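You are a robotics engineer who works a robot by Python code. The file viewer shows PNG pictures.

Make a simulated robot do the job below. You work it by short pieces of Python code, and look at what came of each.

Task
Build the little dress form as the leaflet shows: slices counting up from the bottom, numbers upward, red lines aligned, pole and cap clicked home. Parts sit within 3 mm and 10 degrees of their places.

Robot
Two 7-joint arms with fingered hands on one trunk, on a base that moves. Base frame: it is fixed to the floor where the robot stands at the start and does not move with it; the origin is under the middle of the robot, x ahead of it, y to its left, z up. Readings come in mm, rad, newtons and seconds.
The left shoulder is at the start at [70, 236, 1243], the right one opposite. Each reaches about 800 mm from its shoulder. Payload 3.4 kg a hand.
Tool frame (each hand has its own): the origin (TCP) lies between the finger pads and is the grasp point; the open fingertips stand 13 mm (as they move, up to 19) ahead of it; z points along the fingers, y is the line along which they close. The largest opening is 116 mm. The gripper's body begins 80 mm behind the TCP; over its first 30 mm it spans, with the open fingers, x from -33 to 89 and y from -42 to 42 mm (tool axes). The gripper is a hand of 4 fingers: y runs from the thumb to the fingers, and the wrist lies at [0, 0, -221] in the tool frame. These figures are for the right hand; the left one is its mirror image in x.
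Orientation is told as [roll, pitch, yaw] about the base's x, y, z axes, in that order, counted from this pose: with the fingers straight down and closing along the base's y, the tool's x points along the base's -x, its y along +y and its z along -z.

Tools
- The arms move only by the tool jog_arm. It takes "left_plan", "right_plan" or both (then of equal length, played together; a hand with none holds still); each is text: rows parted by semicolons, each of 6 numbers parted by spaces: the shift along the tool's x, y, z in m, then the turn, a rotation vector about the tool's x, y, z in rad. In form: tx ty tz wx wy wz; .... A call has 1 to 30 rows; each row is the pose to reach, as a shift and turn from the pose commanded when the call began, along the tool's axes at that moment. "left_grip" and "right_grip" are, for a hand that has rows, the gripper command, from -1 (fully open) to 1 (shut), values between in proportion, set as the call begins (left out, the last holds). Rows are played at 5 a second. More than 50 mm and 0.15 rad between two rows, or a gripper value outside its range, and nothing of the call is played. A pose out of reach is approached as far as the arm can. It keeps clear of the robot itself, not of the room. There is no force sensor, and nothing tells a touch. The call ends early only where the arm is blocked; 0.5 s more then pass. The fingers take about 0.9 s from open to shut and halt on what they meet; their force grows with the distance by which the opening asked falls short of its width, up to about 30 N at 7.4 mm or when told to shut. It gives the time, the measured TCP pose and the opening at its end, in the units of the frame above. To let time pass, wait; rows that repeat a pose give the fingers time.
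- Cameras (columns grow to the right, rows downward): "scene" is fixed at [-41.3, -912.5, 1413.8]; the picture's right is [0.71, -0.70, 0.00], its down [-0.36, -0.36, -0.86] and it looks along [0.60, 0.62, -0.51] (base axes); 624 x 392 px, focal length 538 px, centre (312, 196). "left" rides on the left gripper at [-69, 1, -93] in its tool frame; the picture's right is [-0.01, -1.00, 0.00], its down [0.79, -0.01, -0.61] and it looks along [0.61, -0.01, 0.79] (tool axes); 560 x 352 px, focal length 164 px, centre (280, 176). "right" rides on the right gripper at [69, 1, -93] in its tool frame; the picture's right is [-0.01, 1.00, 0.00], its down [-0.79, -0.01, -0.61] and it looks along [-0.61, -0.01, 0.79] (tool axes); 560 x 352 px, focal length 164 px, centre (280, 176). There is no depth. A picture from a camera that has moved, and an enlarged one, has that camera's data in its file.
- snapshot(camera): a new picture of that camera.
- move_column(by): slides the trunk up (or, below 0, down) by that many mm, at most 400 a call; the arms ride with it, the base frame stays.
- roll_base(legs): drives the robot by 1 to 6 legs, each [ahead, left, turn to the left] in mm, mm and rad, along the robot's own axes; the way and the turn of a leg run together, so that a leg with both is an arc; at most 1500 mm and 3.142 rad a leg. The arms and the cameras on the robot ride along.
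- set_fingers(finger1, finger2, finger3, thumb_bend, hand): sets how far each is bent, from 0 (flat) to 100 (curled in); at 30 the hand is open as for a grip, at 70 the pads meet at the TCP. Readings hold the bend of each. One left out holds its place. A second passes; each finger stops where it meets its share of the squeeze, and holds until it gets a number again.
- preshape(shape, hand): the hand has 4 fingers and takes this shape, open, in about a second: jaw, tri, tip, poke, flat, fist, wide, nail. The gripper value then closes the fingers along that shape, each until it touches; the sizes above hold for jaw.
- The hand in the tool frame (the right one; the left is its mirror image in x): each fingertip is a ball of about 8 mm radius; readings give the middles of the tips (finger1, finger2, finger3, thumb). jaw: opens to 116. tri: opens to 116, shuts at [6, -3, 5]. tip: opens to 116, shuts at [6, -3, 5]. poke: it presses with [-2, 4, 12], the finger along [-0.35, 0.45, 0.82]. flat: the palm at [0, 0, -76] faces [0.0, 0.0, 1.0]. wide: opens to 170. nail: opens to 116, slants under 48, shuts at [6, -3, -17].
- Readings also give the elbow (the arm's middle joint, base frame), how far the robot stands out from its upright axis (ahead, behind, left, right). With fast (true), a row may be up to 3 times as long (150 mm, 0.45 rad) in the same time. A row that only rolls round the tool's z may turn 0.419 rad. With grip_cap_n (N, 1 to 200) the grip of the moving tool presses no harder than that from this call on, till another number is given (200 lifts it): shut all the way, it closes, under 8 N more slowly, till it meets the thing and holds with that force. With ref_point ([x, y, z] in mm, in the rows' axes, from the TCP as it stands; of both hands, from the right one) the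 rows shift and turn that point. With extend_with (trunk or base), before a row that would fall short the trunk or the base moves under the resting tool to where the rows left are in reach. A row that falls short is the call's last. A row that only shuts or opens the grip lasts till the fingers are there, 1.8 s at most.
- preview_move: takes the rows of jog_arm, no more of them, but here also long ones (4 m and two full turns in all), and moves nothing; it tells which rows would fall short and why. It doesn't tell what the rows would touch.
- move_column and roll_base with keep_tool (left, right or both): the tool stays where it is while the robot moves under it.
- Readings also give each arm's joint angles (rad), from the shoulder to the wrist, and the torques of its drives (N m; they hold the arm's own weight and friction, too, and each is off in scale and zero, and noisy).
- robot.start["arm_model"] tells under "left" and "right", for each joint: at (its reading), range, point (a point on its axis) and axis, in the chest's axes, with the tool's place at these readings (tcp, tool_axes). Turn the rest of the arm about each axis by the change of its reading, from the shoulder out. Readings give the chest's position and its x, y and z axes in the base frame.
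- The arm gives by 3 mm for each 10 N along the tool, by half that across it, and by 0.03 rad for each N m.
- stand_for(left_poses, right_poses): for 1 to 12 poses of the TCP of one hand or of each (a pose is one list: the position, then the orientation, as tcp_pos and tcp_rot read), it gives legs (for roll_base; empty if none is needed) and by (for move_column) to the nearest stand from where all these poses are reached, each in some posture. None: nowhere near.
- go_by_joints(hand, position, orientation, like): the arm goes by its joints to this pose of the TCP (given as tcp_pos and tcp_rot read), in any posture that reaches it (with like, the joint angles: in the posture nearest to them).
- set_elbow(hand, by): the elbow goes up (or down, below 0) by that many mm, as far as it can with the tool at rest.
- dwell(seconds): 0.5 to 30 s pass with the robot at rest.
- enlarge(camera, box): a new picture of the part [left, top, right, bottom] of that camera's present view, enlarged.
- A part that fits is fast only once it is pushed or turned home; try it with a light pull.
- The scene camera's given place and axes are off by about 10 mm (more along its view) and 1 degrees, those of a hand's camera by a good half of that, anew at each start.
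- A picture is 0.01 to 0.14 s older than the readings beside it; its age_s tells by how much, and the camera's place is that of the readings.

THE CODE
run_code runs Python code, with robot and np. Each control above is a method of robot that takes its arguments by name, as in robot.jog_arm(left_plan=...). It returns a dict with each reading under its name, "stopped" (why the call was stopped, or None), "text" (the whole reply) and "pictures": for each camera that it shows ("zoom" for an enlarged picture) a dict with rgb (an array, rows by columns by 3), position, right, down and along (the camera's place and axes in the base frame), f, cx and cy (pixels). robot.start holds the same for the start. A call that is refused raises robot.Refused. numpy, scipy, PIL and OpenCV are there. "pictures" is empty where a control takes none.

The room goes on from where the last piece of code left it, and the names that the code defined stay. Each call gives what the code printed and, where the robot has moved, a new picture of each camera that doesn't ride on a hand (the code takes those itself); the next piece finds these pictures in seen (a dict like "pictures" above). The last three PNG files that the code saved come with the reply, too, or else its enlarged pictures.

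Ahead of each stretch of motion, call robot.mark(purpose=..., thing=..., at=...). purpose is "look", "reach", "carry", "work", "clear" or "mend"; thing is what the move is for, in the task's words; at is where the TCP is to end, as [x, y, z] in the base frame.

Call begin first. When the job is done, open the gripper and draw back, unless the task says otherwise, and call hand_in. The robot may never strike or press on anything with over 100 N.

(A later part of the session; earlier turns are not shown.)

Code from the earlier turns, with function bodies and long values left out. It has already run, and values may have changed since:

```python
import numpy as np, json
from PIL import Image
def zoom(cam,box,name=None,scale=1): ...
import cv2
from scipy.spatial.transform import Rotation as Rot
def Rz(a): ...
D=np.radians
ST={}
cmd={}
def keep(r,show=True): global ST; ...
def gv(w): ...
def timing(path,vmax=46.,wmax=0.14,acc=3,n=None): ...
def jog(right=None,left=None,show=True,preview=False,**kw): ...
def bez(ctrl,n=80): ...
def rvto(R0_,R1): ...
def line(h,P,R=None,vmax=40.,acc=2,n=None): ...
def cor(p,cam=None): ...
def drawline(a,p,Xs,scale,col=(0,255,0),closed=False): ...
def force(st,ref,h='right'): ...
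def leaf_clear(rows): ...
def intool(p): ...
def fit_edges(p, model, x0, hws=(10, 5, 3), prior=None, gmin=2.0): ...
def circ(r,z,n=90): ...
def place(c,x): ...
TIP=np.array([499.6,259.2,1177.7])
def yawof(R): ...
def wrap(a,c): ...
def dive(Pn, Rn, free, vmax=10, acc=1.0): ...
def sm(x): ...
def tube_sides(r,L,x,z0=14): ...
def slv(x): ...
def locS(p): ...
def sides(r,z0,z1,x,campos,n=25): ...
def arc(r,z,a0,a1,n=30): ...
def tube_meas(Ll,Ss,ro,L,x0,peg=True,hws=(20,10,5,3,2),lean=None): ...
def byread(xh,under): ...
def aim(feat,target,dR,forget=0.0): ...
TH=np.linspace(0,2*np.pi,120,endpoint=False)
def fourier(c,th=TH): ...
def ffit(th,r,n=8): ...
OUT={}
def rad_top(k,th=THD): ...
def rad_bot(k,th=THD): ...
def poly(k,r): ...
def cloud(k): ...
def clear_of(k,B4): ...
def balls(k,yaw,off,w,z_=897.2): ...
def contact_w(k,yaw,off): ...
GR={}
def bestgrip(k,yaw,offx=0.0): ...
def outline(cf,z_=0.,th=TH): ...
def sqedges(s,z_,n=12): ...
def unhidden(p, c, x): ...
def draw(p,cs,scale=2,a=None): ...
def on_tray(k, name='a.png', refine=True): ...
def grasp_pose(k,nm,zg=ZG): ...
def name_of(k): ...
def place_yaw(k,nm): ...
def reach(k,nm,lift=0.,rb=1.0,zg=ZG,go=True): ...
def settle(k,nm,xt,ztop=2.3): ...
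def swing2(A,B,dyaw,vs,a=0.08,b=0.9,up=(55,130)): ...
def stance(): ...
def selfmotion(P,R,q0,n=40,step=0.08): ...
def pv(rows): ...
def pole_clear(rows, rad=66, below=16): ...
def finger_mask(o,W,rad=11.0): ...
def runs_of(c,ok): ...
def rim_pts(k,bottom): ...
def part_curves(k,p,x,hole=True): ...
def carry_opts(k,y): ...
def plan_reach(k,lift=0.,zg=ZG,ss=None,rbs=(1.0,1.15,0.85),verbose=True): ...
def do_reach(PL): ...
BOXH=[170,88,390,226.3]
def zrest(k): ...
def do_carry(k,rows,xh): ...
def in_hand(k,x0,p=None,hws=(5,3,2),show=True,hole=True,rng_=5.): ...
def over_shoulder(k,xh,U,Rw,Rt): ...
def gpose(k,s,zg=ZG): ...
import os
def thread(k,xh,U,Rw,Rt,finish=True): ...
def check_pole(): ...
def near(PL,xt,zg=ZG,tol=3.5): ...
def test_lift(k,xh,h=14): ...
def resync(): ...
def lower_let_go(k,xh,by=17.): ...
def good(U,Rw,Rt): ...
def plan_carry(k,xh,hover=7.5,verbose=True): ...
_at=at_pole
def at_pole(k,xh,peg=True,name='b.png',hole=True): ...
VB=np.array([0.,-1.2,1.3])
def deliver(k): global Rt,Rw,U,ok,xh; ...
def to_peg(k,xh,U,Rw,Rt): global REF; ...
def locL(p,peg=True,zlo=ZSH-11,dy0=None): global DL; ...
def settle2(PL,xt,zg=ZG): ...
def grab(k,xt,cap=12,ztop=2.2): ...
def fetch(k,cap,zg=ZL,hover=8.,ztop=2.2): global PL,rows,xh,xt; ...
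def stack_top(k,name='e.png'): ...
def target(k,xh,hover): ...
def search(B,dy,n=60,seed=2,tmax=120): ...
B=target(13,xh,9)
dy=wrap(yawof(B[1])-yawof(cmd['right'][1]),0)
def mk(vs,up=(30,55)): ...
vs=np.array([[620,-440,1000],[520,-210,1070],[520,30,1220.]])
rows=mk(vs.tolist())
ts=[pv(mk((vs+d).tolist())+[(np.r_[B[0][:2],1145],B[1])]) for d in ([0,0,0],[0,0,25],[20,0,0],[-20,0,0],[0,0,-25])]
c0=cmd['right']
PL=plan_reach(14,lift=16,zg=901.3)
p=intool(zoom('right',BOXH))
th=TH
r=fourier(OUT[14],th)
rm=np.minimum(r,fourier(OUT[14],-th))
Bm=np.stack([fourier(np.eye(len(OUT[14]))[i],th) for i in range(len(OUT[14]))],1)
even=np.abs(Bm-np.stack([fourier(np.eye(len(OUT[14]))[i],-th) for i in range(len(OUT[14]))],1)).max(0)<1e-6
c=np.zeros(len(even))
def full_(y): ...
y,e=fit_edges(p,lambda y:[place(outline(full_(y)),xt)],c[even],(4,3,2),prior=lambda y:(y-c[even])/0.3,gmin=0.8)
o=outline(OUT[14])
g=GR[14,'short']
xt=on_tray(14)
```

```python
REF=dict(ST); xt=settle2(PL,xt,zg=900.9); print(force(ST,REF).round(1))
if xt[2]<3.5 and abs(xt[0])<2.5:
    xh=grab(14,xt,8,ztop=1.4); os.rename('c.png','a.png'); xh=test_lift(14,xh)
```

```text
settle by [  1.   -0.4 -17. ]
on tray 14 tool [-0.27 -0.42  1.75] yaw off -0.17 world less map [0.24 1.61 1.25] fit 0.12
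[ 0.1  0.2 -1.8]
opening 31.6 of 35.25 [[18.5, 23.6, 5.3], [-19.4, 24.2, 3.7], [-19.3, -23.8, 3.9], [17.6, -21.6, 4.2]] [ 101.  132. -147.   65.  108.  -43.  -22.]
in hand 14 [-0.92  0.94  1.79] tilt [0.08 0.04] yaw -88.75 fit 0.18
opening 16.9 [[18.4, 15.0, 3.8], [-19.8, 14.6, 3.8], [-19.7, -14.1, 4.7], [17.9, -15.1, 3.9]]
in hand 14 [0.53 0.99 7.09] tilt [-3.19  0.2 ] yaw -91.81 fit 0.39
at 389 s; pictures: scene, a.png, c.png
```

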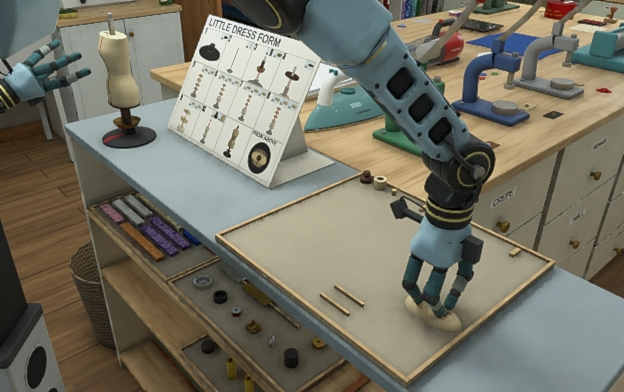

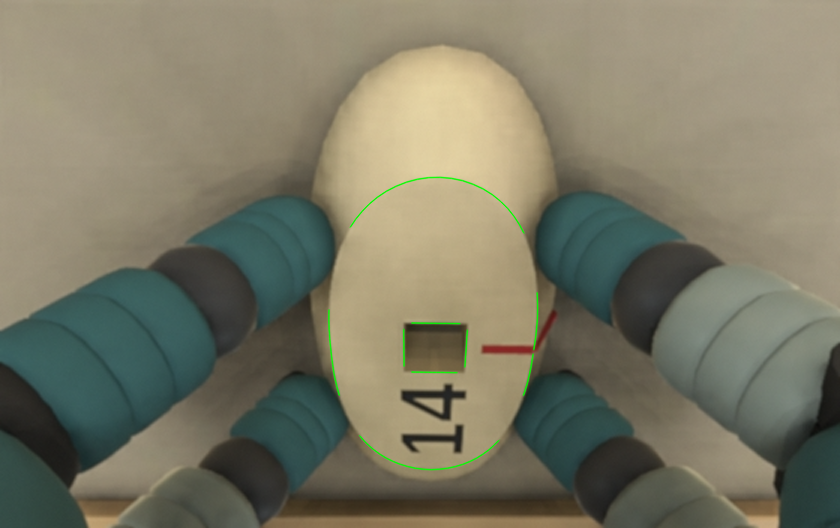

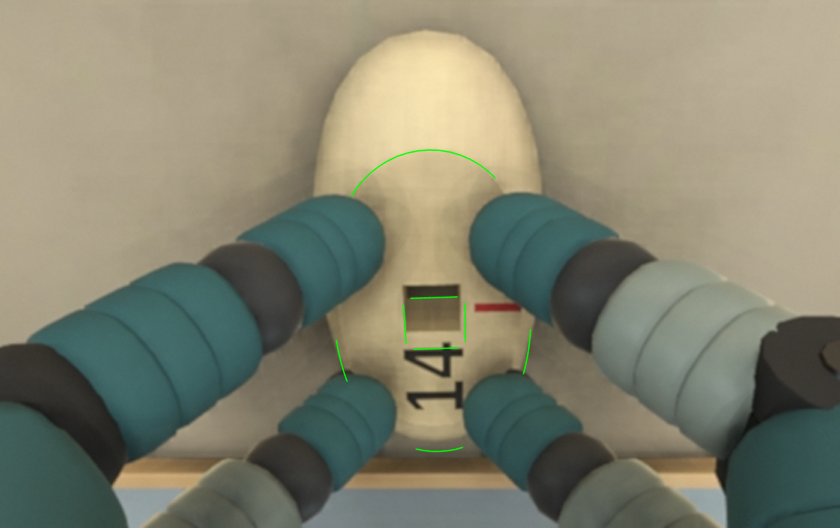

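```python
P,R=cmd['right']
robot.mark(purpose='mend',thing='slice 14',at=[float(v) for v in (P+[0,0,10]).round()])
jog(line('right',P+[0,0,10],vmax=10,acc=1),right_grip=gv(48),show=False)
r=robot.preshape(shape='nail',hand='right'); keep(r); print(ST['right_fingertips'],ST['right_bend'],ST['right_shape']); print(r['text'][-300:])
zoom('right',[120,40,440,241],'a.png',1.5); zoom('scene',[370,230,510,318+0.],'b.png',1.5)
for n in ('c.png',): os.remove(n)
```

```text
t 390.4 stopped None chest [66.7, -127.4, 1397.8]
right [504.7, -623.9, 924.6] [ -0.2   0.  -92.7] open 114.1 q [  94.  133. -142.   70.  108.  -44.  -21.] elbow [314.0, -511.4, 1362.4] err [ 1.7 -0.9  0.7] [ 0.01  0.17 -0.  ]
left [397.9, 265.1, 1096.0] [-179.9  -69.9  175.3] open 115.8 q [  23.   32.  -63.   76. -151.  -47.  -81.] elbow [-71.9, 249.8, 1177.5] err [-0.7 -2.   0. ] [-0.04 -0.1  -0.05]
[[18.9, 64.4, 4.9], [-18.9, 63.5, 4.5], [-18.0, -64.9, 5.0], [18.1, -65.2, 5.1]] [31.0, 31.0, 31.0, 31.0] nail
.02]
right_elbow: [314.0, -511.4, 1362.4]
trunk travel left (down, up): [-902.0, 38.0]
robot x, y, heading: [67.6, -127.0, 0.802]
stands out: [585.0, 263.0, 434.0, 734.0]
chest position: [66.7, -127.4, 1397.8]
chest axes: [[0.6958, 0.7183, -0.0005], [-0.7183, 0.6958, 0.0013], [0.0013, -0.0006, 1.0]]
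at 390 s; pictures: scene, a.png, b.png
```

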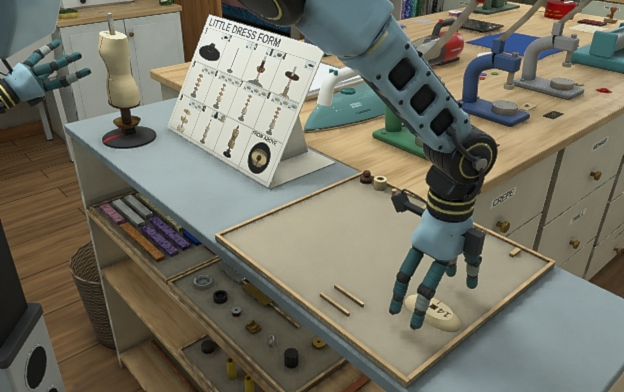

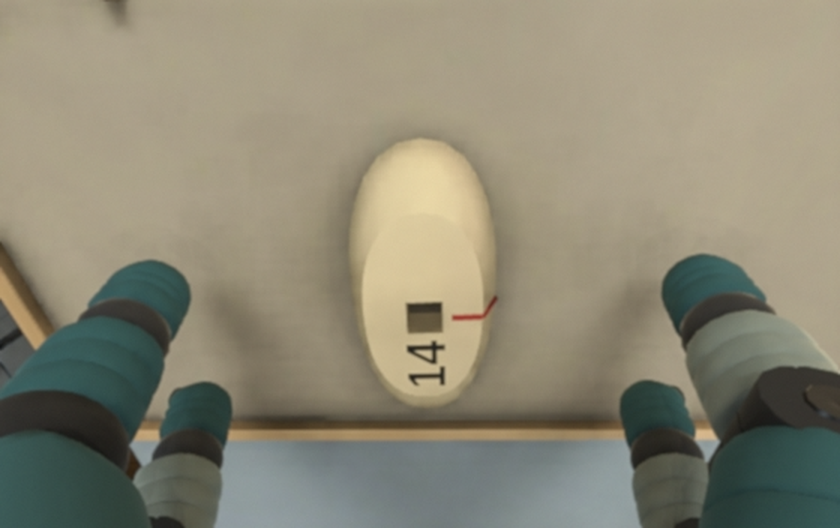

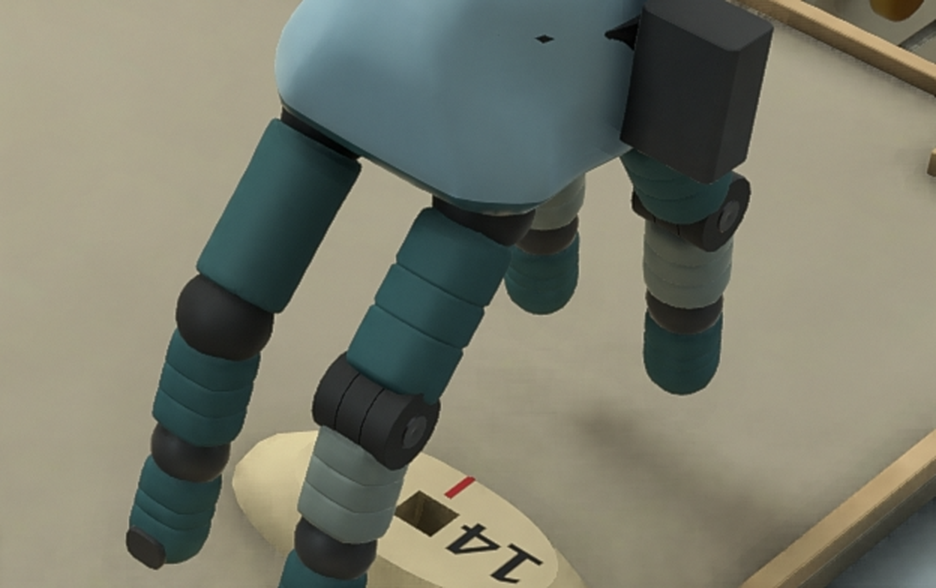

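```python
jog([cmd['right']],right_grip=gv(50)); print(ST['right_fingertips'],ST['right_bend'])
zoom('right',BOXH,'a.png',1.5); zoom('scene',[382,262,486,327.3],'b.png',1.5)
```

```text
t 392.5 stopped None chest [66.7, -127.4, 1397.8]
right [504.7, -623.8, 924.6] [ -0.2   0.  -92.7] open 50.3 q [  94.  133. -142.   70.  108.  -44.  -21.] elbow [314.0, -511.4, 1362.4] err [ 1.7 -0.8  0.7] [ 0.01  0.17 -0.  ]
left [397.9, 265.1, 1096.0] [-179.9  -69.9  175.3] open 115.8 q [  23.   32.  -63.   76. -151.  -47.  -81.] elbow [-71.9, 249.8, 1177.5] err [-0.7 -2.   0. ] [-0.04 -0.1  -0.05]
[[18.2, 30.2, -11.7], [-18.5, 30.9, -12.4], [-18.6, -30.7, -11.8], [18.3, -30.2, -12.6]] [56.0, 56.0, 56.0, 48.0]
at 393 s; pictures: scene, a.png, b.png
```

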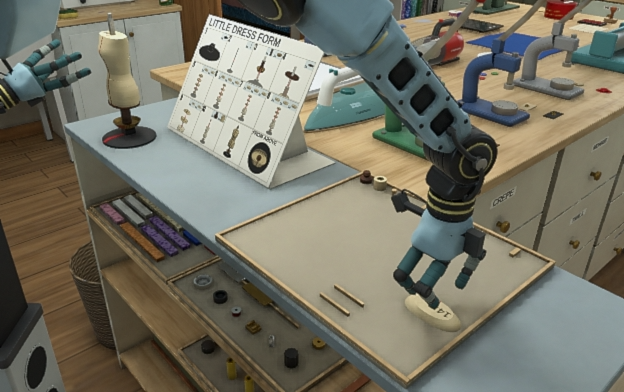

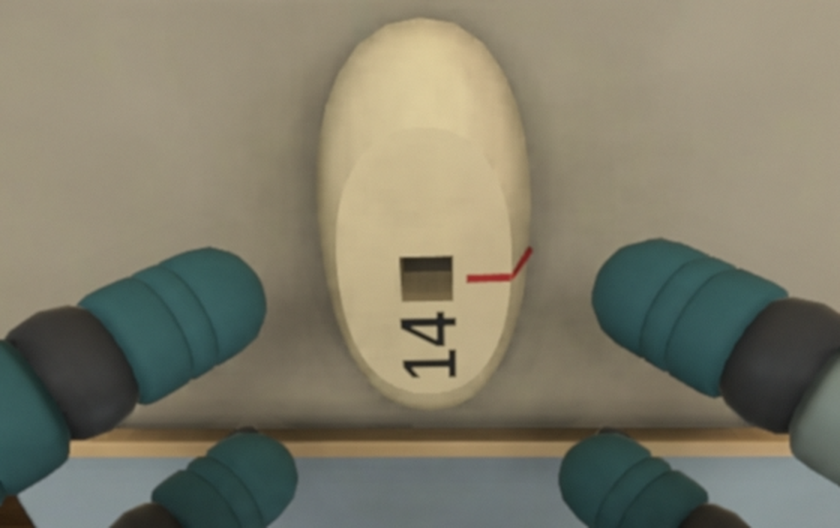

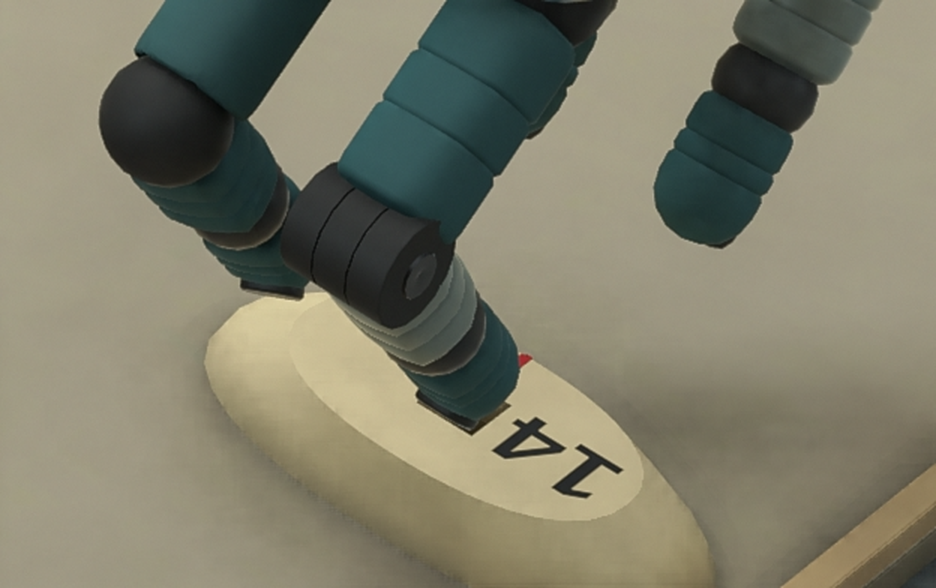

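```python
xt=on_tray(14); P,R=cmd['right']
Pn=P+R@(xt[:3]-np.array([-19,0.5,1.3])); print((Pn-P).round(1))
robot.mark(purpose='mend',thing='slice 14',at=[float(v) for v in Pn.round()])
keep(robot.preshape(shape='jaw',hand='right'),False)
rows=dive(Pn,R,8,vmax=5,acc=1.5); print(len(rows),pv(rows)); REF=dict(ST)
jog(rows,right_grip=gv(52)); print(ST['right_fingertips'],force(ST,REF).round(1))
BOXH=[170,100,390,238.3]; xt=on_tray(14,refine=False)
```

```text
on tray 14 tool [-1.51 -0.47 25.29] yaw off -1.23 world less map [ 1.66 -2.12 -0.59] fit 0.14
[ -0.1  17.5 -24. ]
9 OK
t 395.5 stopped None chest [66.7, -127.2, 1397.8]
right [503.7, -604.4, 902.2] [ -0.2   0.  -92.7] open 51.6 q [  98.  132. -147.   70.  106.  -41.  -17.] elbow [321.2, -505.0, 1351.4] err [0.9 1.1 2.3] [ 0.01  0.17 -0.  ]
left [397.9, 265.3, 1095.9] [-179.9  -69.9  175.3] open 115.8 q [  23.   32.  -63.   76. -151.  -47.  -81.] elbow [-71.9, 249.8, 1177.5] err [-0.7 -1.8 -0.1] [-0.04 -0.1  -0.05]
[[18.6, 33.7, 4.8], [-19.0, 34.0, 5.0], [-18.4, -34.5, 4.8], [17.7, -34.4, 5.7]] [ 0.1 -0.4 -4.1]
on tray 14 tool [-19.77   0.6    1.34] yaw off -1.27 world less map [ 0.93 -1.02  0.96] fit 0.17
at 396 s; pictures: scene, a.png
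```

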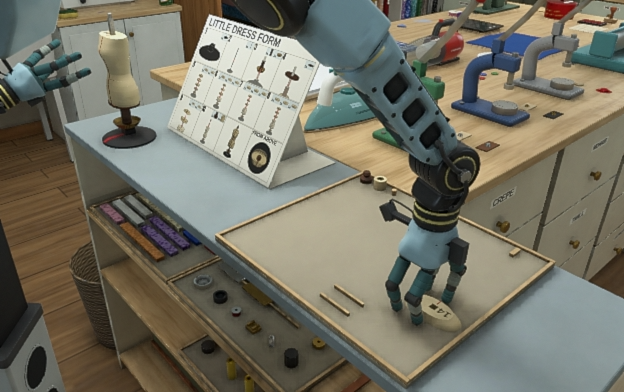

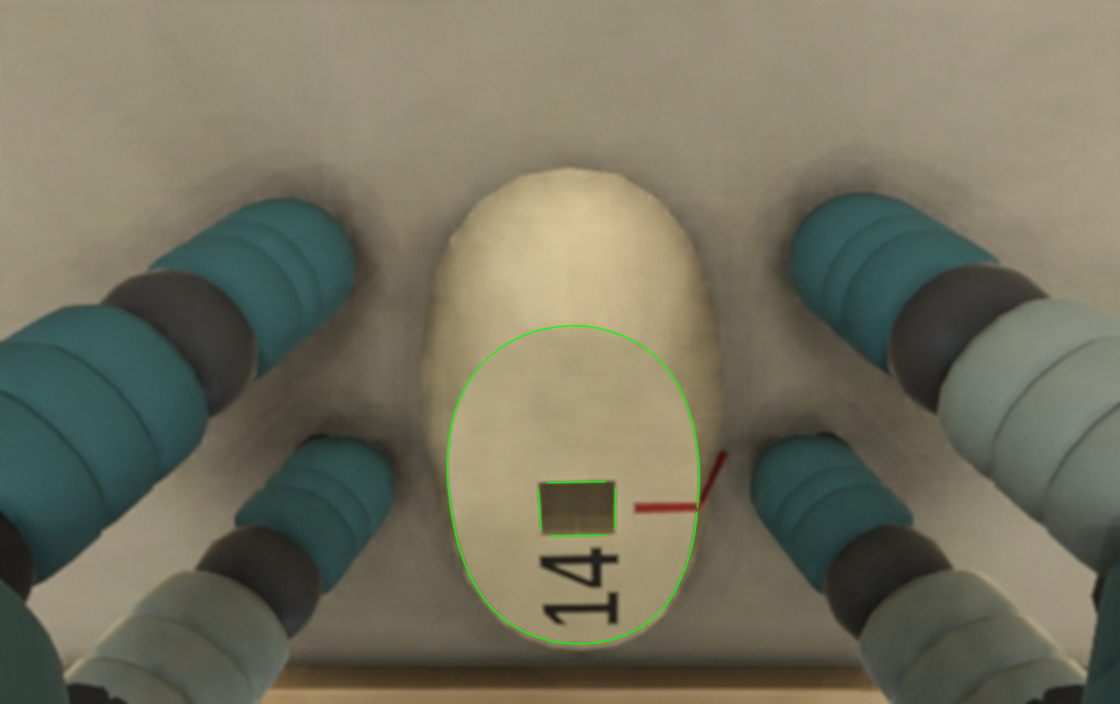

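```python
jog([cmd['right']]*2,right_grip=gv(30),grip_cap_n=8,show=False); print(ST['right_opening'],ST['right_fingertips'])
xh,img=in_hand(14,xt); Image.fromarray(img).save('a.png')
robot.mark(purpose='carry',thing='slice 14',at=[500.,240.,1146.])
jog(line('right',cmd['right'][0]+[0,0,9],vmax=4,acc=1),show=False); print(ST['clock'],ST['right_opening'],ST['right_fingertips'],ST['right_tcp_pos'])
x2,img=in_hand(14,xh); Image.fromarray(img).save('c.png'); zoom('scene',[382,272,486,337.3],'b.png',1.5)
```

```text
32.8 [[18.8, 18.5, 2.3], [-18.7, 24.4, 3.5], [-18.8, -25.1, 3.7], [18.1, -20.9, 2.8]]
in hand 14 [-20.65   0.23   1.72] tilt [-1.83  0.29] yaw -91.2 fit 0.31
398.2 32.9 [[18.8, 18.5, 2.3], [-18.7, 24.4, 3.5], [-18.8, -25.1, 3.7], [18.1, -20.9, 2.8]] [503.9, -605.9, 909.8]
in hand 14 [-20.51   0.29   1.63] tilt [-1.87  0.45] yaw -91.35 fit 0.37
at 398 s; pictures: scene, a.png, c.png, b.png
```

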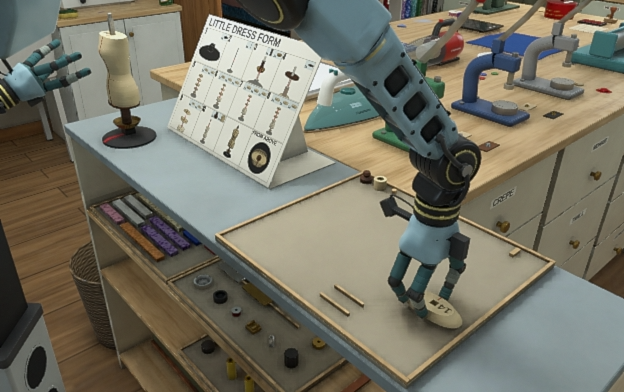

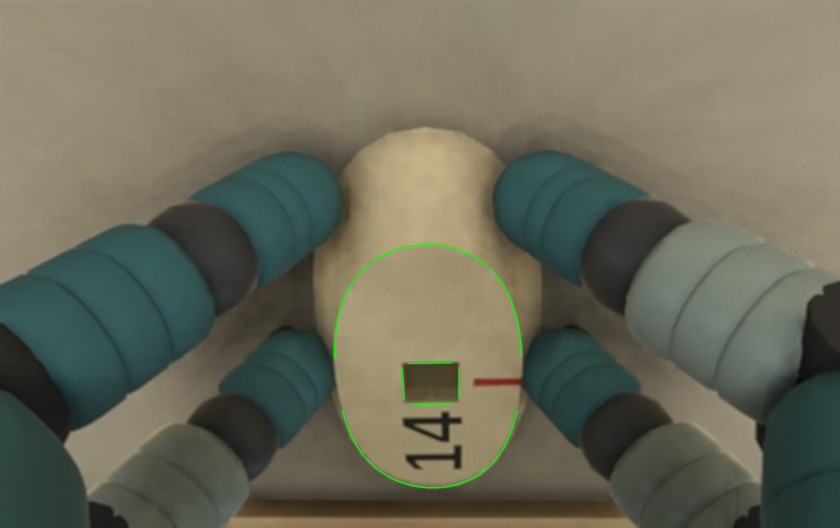

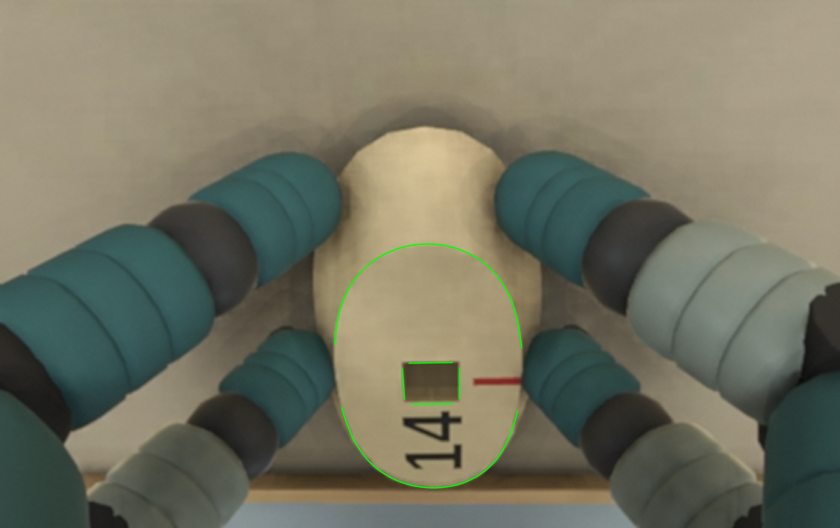

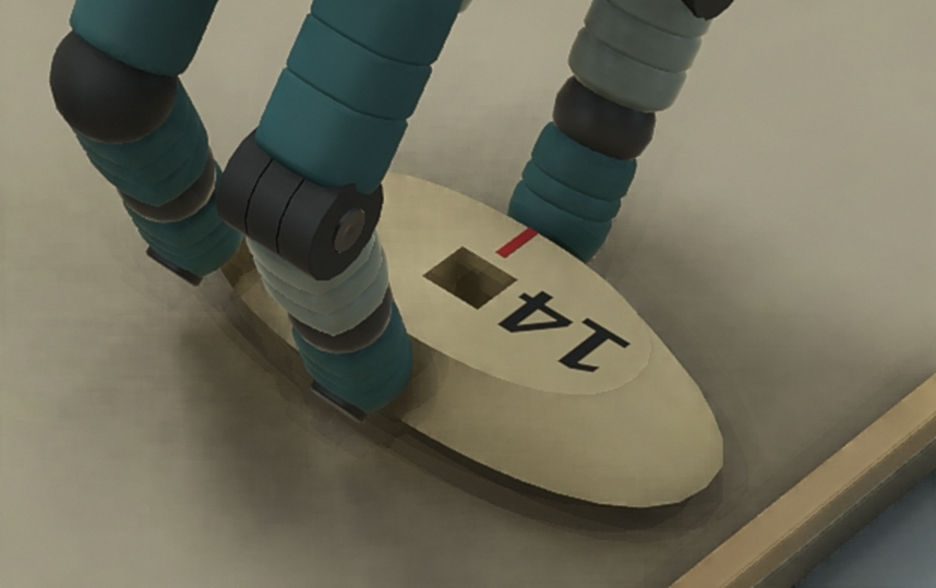

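```python
xh=x2.copy(); xh[3:]=Rot.from_euler('z',D(-91.3)).as_rotvec()
B=target(14,xh,10.); dy=wrap(yawof(B[1])-yawof(cmd['right'][1]),np.pi); print(B[0].round(1),np.degrees(dy))
A=cmd['right']
def path14(xm=515):
    Ps=bez([A[0],A[0]+[0,0,18],A[0]+[2,30,28],[xm,-420,938],[xm,-260,938],[xm-10,-130,975],[495,20,1150],B[0]+[0,-70,50],B[0]+[0,-5,32],B[0]],240)
    s=np.r_[0,np.cumsum(np.linalg.norm(np.diff(Ps,axis=0),axis=1))]; s/=s[-1]
    tilt=rvto(Rz(dy)@A[1],B[1]); u=np.clip((s-0.03)/(0.92-0.03),0,1)
    return [(p,Rot.from_rotvec(tilt*t).as_matrix()@Rz(dy*t)@A[1]) for p,t in zip(Ps,u)]
for xm in (515,540):
    pth=path14(xm); i=int(np.argmax([p[1]>-300 for p,_ in pth]))
    r1=timing(pth[:i+1],vmax=40,wmax=0.14,acc=2.5); r2=timing(pth[i:],vmax=42,wmax=0.14,acc=3)
    allr=timing(pth,n=28,acc=0.01)
    print(xm,pth[i][0].round(),len(r1),len(r2),'leaflet',round(leaf_clear(r1+r2)),'pole',round(pole_clear([(p+R@[-19,0,0],R) for p,R in r2])),pv(allr+[(np.r_[B[0][:2],1145],B[1])]))
print([p.round().tolist() for p,_ in r2])
```

```text
[ 498.7  239.6 1200.1] 178.60000000000002
515 [ 514. -297.  941.] 11 20 leaflet 52 pole 27 OK
540 [ 539. -297.  941.] 11 19 leaflet 33 pole 27 OK
[[539.0, -287.0, 942.0], [538.0, -264.0, 944.0], [537.0, -228.0, 951.0], [534.0, -191.0, 962.0], [530.0, -156.0, 979.0], [525.0, -124.0, 1000.0], [520.0, -94.0, 1025.0], [515.0, -66.0, 1052.0], [510.0, -39.0, 1080.0], [506.0, -12.0, 1107.0], [502.0, 16.0, 1134.0], [499.0, 45.0, 1160.0], [498.0, 76.0, 1184.0], [498.0, 109.0, 1205.0], [498.0, 143.0, 1223.0], [498.0, 181.0, 1233.0], [499.0, 220.0, 1229.0], [499.0, 237.0, 1211.0], [499.0, 240.0, 1200.0]]
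at 398 s; pictures: scene
```

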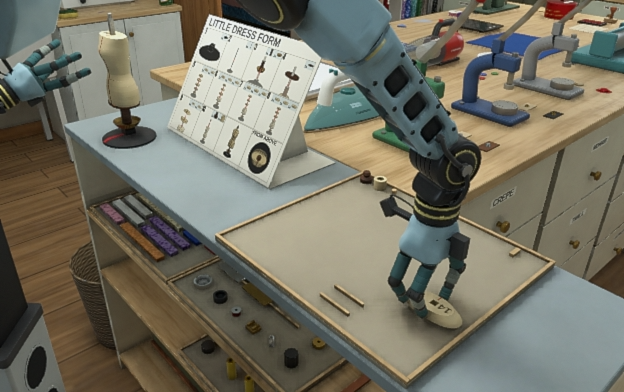

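```python
pth=path14(515); i=int(np.argmax([p[1]>-300 for p,_ in pth]))
r1=timing(pth[:i+1],vmax=40,wmax=0.14,acc=2.5); r2=timing(pth[i:],vmax=42,wmax=0.14,acc=3)
jog(r1); print(ST['right_fingertips'])
x3,img=in_hand(14,x2); Image.fromarray(img).save('c.png'); os.remove('a.png'); os.remove('b.png')
print(pv(r2+[(np.r_[B[0][:2],1145],B[1])]))
```

```text
t 401.6 stopped None chest [65.0, -127.1, 1395.3]
right [512.7, -299.0, 940.5] [ -0.1   0.1 -32.3] open 32.9 q [  67.  107. -124.  122.   59.  -41.   15.] elbow [434.4, -468.6, 1404.6] err [-1.5 -1.8 -0.5] [-0.04  0.16  0.11]
left [398.4, 265.6, 1095.7] [-179.9  -69.9  175.3] open 115.8 q [  23.   32.  -63.   77. -151.  -47.  -81.] elbow [-72.7, 253.7, 1174.2] err [-0.2 -1.5 -0.3] [-0.04 -0.1  -0.05]
[[18.8, 18.5, 2.3], [-18.7, 24.4, 3.5], [-18.8, -25.1, 3.7], [18.1, -20.9, 2.8]]
in hand 14 [-20.67   0.37   1.89] tilt [-1.82  0.21] yaw -91.55 fit 0.35
OK
at 402 s; pictures: scene, c.png
```

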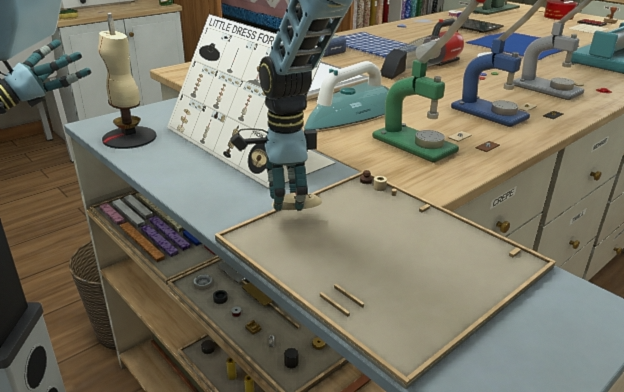

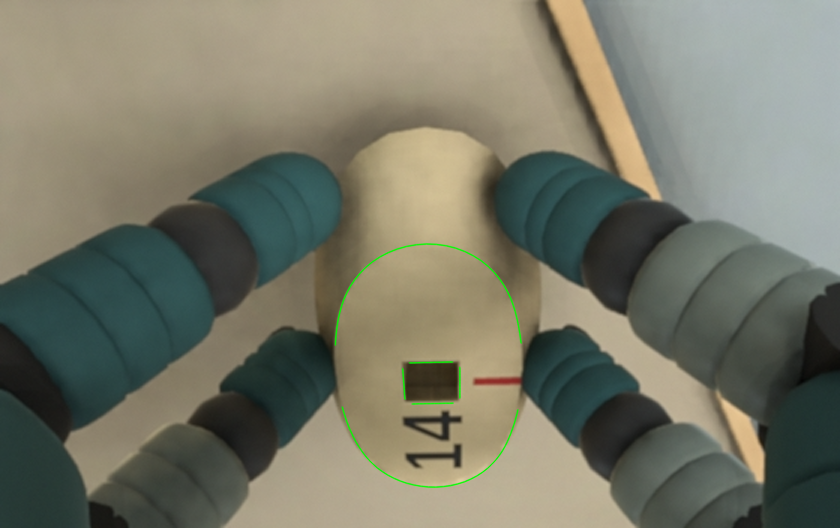

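```python
jog(r2); print(ST['right_fingertips'])
xh,img=in_hand(14,x3); Image.fromarray(img).save('a.png'); os.remove('c.png')
U,Rw,Rt=_at(14,xh)
```

```text
t 406.7 stopped None chest [66.6, -123.4, 1396.8]
right [497.3, 239.2, 1201.9] [-0.2  0.4 85.9] open 32.7 q [ 95.  13. -93.  62.  95. -91. -81.] elbow [493.2, -66.3, 1419.2] err [-1.4 -0.4  1.8] [-0.41 -0.14 -0.01]
left [397.3, 267.8, 1094.7] [-179.6  -70.   175.2] open 115.8 q [  22.   32.  -63.   76. -151.  -47.  -81.] elbow [-70.5, 251.7, 1176.9] err [-1.3  0.7 -1.3] [-0.13  0.03  0.11]
[[18.8, 18.5, 2.3], [-18.7, 24.4, 3.5], [-18.8, -23.7, 4.3], [18.1, -20.9, 2.8]]
in hand 14 [-20.53   0.25   3.08] tilt [-1.53  0.15] yaw -91.16 fit 0.36
underside less tip [ 0.22 -0.88  8.89] less readings [ 1.28 -1.18 -0.08] turn needed deg [0.81 0.04 0.08] fit 0.25 0.23 left cam [-1.23  0.68]
at 407 s; pictures: scene, a.png, b.png
```

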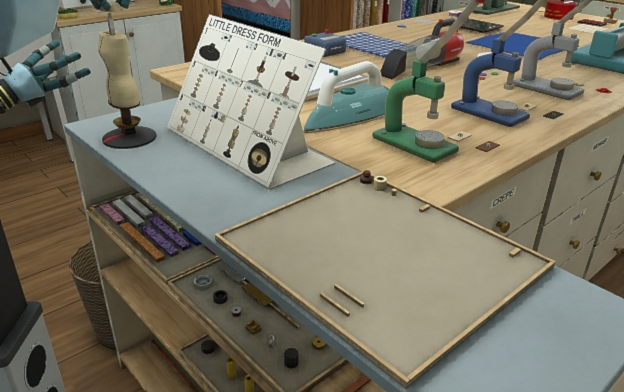

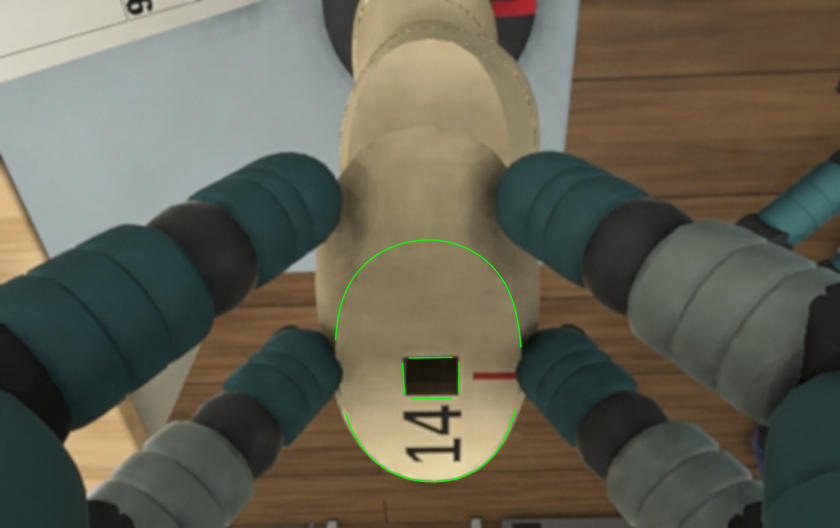

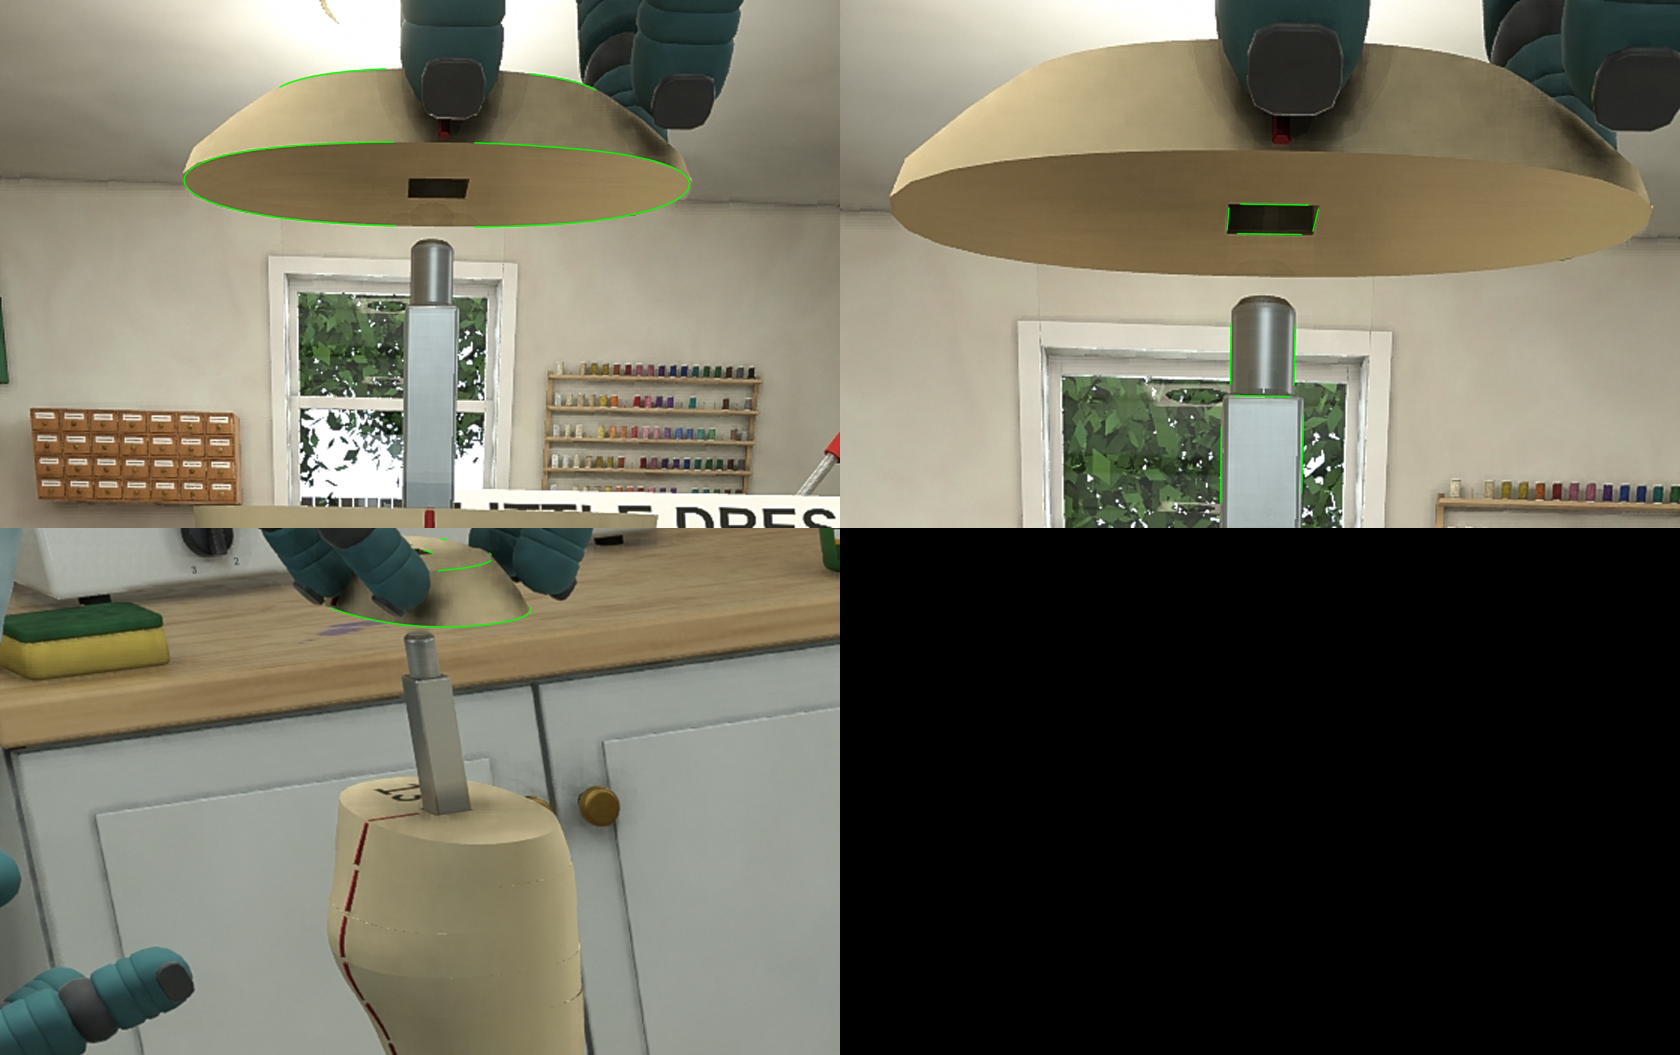

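```python
at_pole=_at
ok,xh,U,Rw,Rt=thread(14,xh,U,Rw,Rt,finish=False)
if ok:
    P,R=cmd['right']; r=jog(line('right',P-[0,0,15],vmax=9,acc=1),show=False); F=force(ST,REF); print(F.round(1),r['stopped'])
    if abs(F[2])<3 and not r['stopped']: lower_let_go(14,xh,by=12.5); stack_top(14)
```

```text
in hand 14 [-20.51   0.3    2.99] tilt [-1.32 -0.05] yaw -91.29 fit 0.41
underside less tip [  1.92   2.79 -10.21] less readings [ 0.81  0.29 -0.29] turn needed deg [-0.39 -0.07  0.94] fit 0.46 0.28 left cam [-1.01  0.68]
HELD UP
at 408 s; pictures: scene, d.png
```

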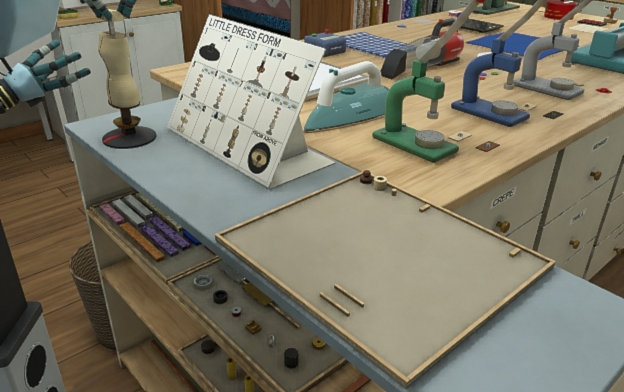

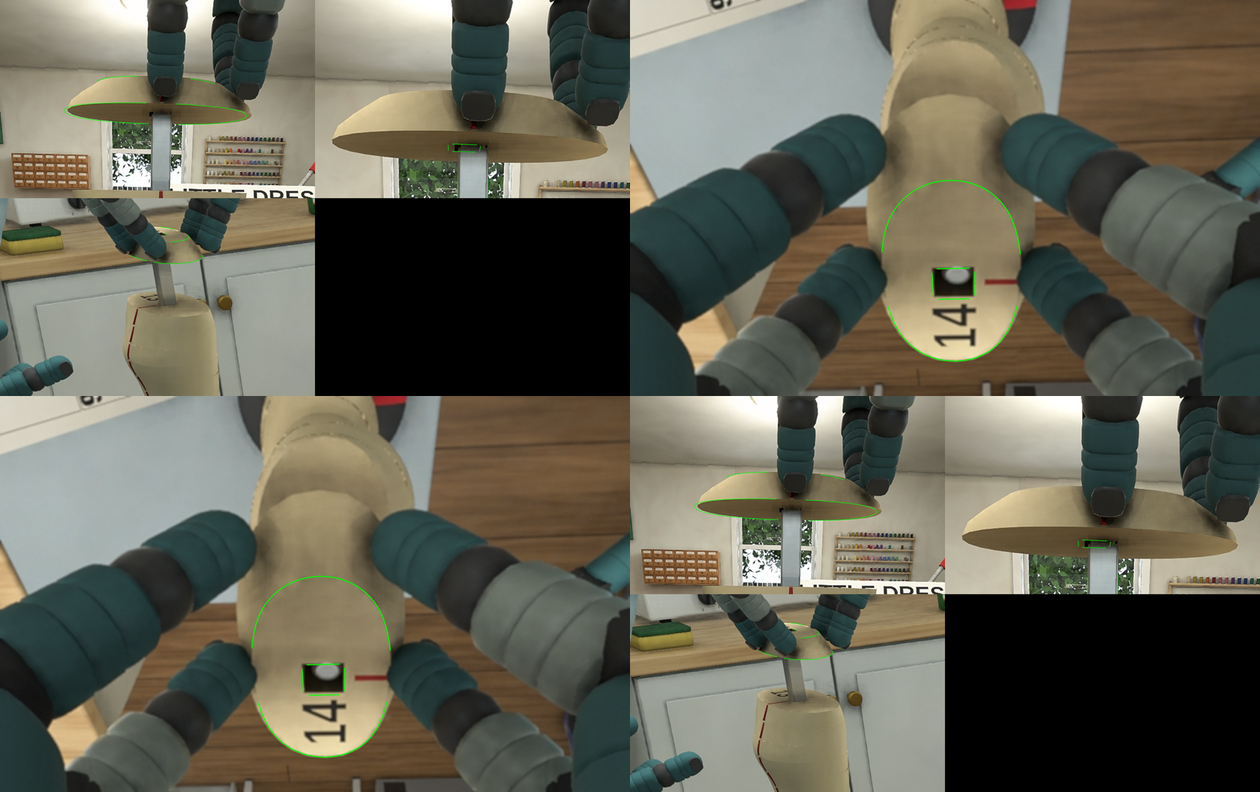

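```python
VB0=VB.copy(); VB=np.array([0.3,-1.8,0.])
U,Rw,Rt=_at(14,xh,peg=False); VB=VB0; os.remove('d.png')
zoom('right',[255,180,305,211.4],'a.png',1.)
print(ST['right_tcp_pos'],cmd['right'][0].round(1))
```

```text
underside less tip [  1.64   0.68 -10.18] less readings [ 0.52 -1.81 -0.26] turn needed deg [-0.36 -0.03  0.33] fit 0.46 0.33 left cam [-1.01  0.68]
[499.5, 241.1, 1182.5] [ 498.6  240.  1182. ]
at 408 s; pictures: b.png, a.png
```

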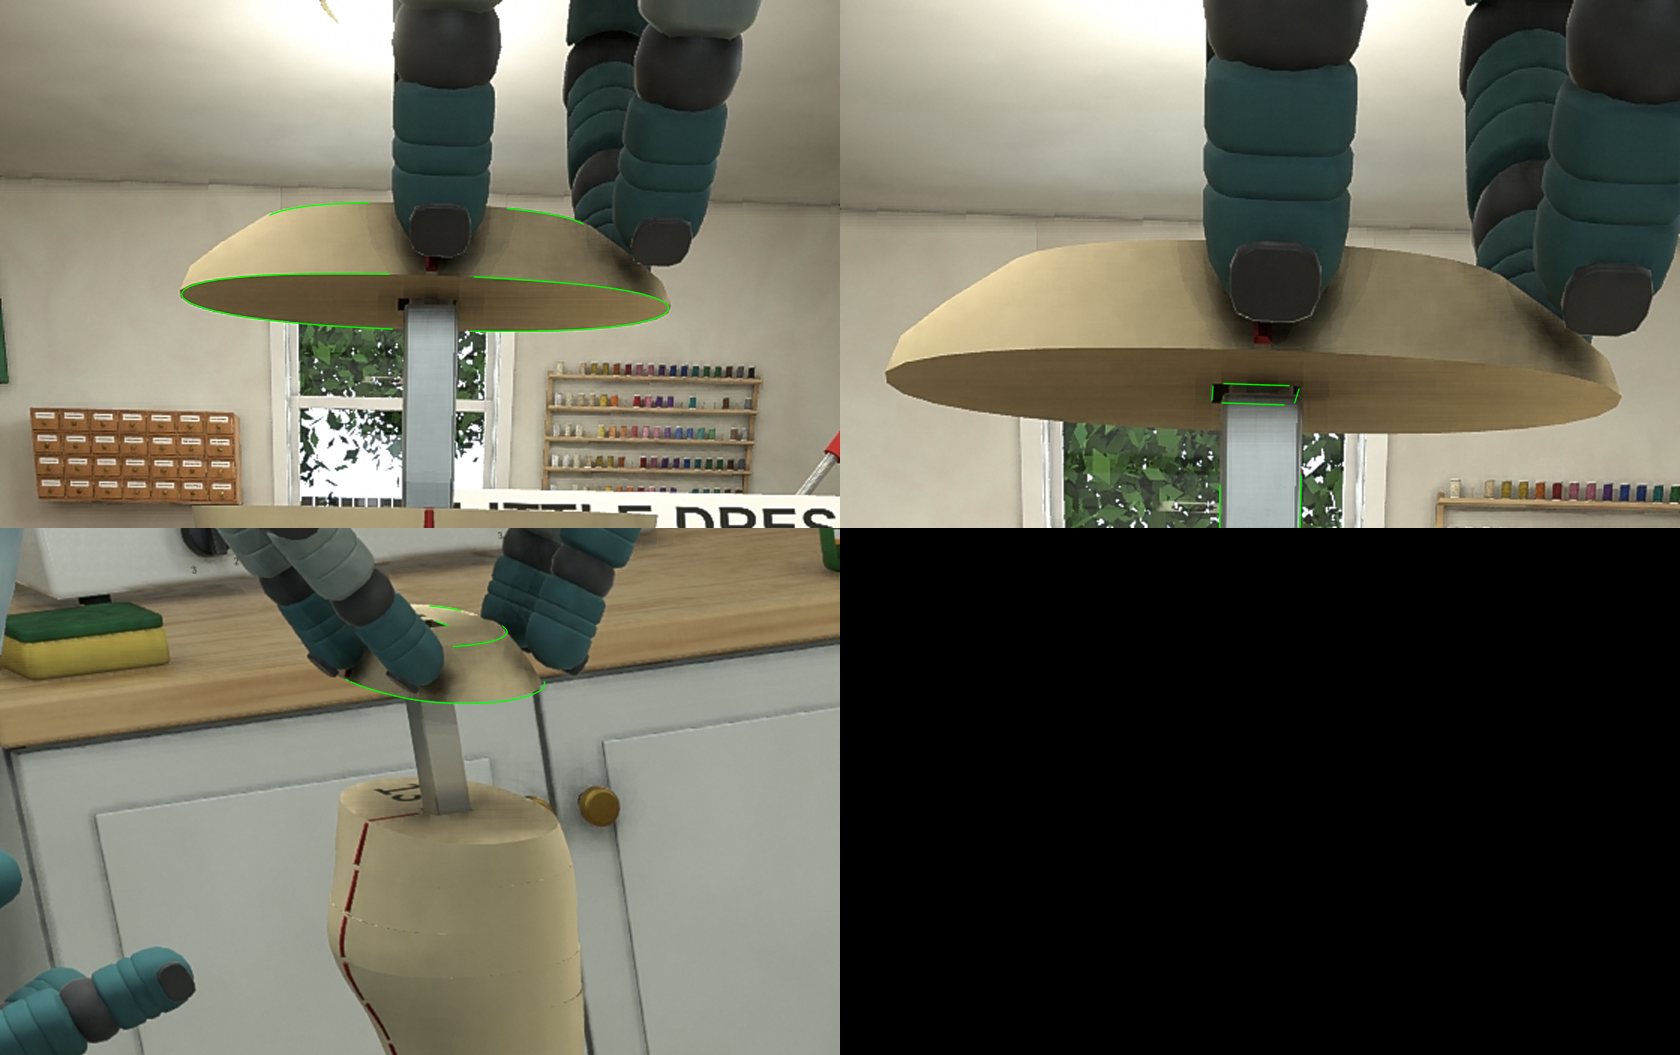

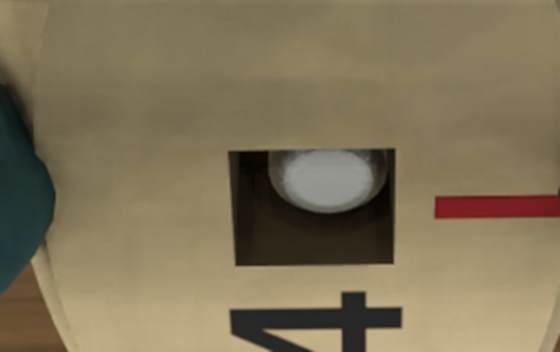

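```python
U[0]=TIP[0]+1.0
ok=over_shoulder(14,xh,U,Rw,Rt); print(ok)
if ok:
    P,R=cmd['right']; r=jog(line('right',P-[0,0,15],vmax=9,acc=1),show=False); F=force(ST,REF); print(F.round(1),r['stopped'])
    if abs(F[2])<3 and not r['stopped']: lower_let_go(14,xh,by=12.5); stack_top(14)
```

```text
in hand 14 [-20.4    0.32   2.61] tilt [-0.29 -0.58] yaw -91.39 fit 0.22
force [0.1 0.  0.4] tcp [498.4, 240.5, 1175.9] err [0.8 1.2 1.1]
True
[ 0.1 -0.1  0.3] None
force [-1.5 -0.6 -0.5] tcp [497.7, 239.6, 1147.4] opening 32.8
top of 14 [   0.11   -0.   1142.76] expected 1143.0 yaw -2.8 fit 0.29
at 412 s; pictures: scene, a.png, b.png, e.png
```

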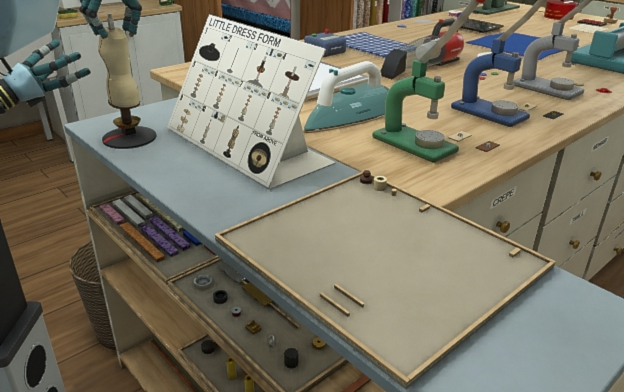

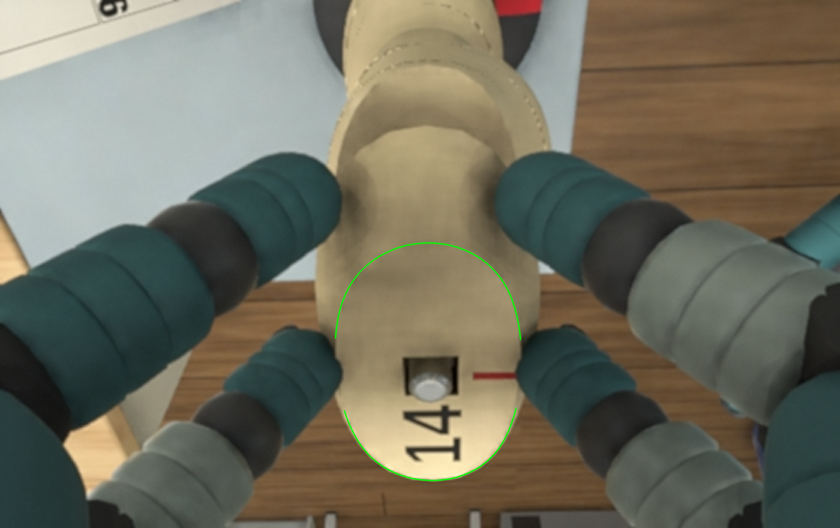

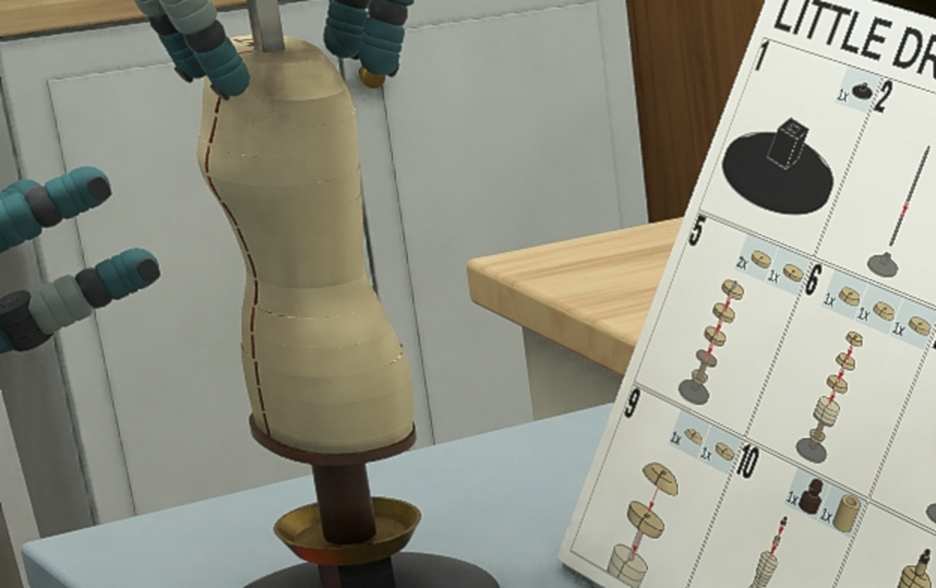

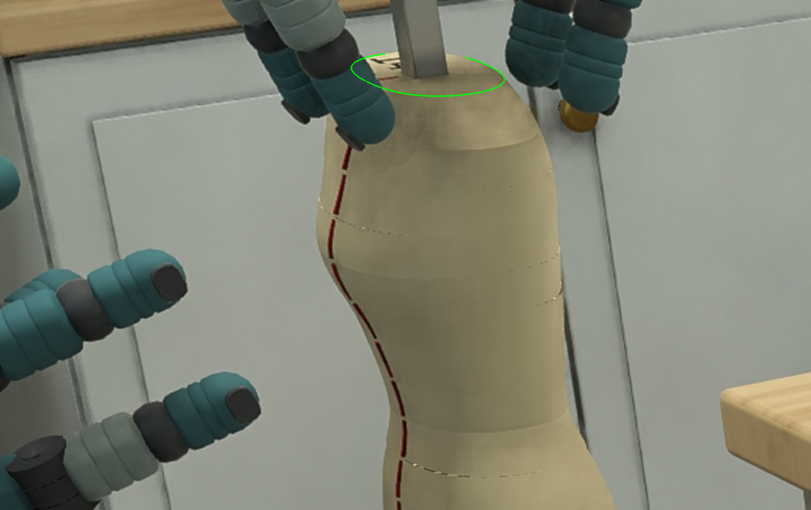

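```python
Sn=cor(zoom('scene',[345,162,407.4,201.2]),'scene')
a=cv2.resize(Sn['rgb'],None,fx=2,fy=2,interpolation=cv2.INTER_CUBIC)
for c in (circ(13,909.4)+[741.2,-332.1,0],circ(7.5,909.4)+[741.2,-332.1,0],circ(13,888)+[741.2,-332.1,0],circ(12.5,888)+[741,-294.5,0],circ(12.5,898)+[741,-294.5,0]): drawline(a,Sn,c,2,closed=True)
Image.fromarray(a).save('a.png')
Image.fromarray(cv2.resize(Sn['rgb'],None,fx=2,fy=2,interpolation=cv2.INTER_CUBIC)).save('b.png')
os.remove('e.png'); zoom('scene',[185,105,305,180.4],'c.png',2)
```

```text
at 412 s; pictures: a.png, b.png, c.png
```

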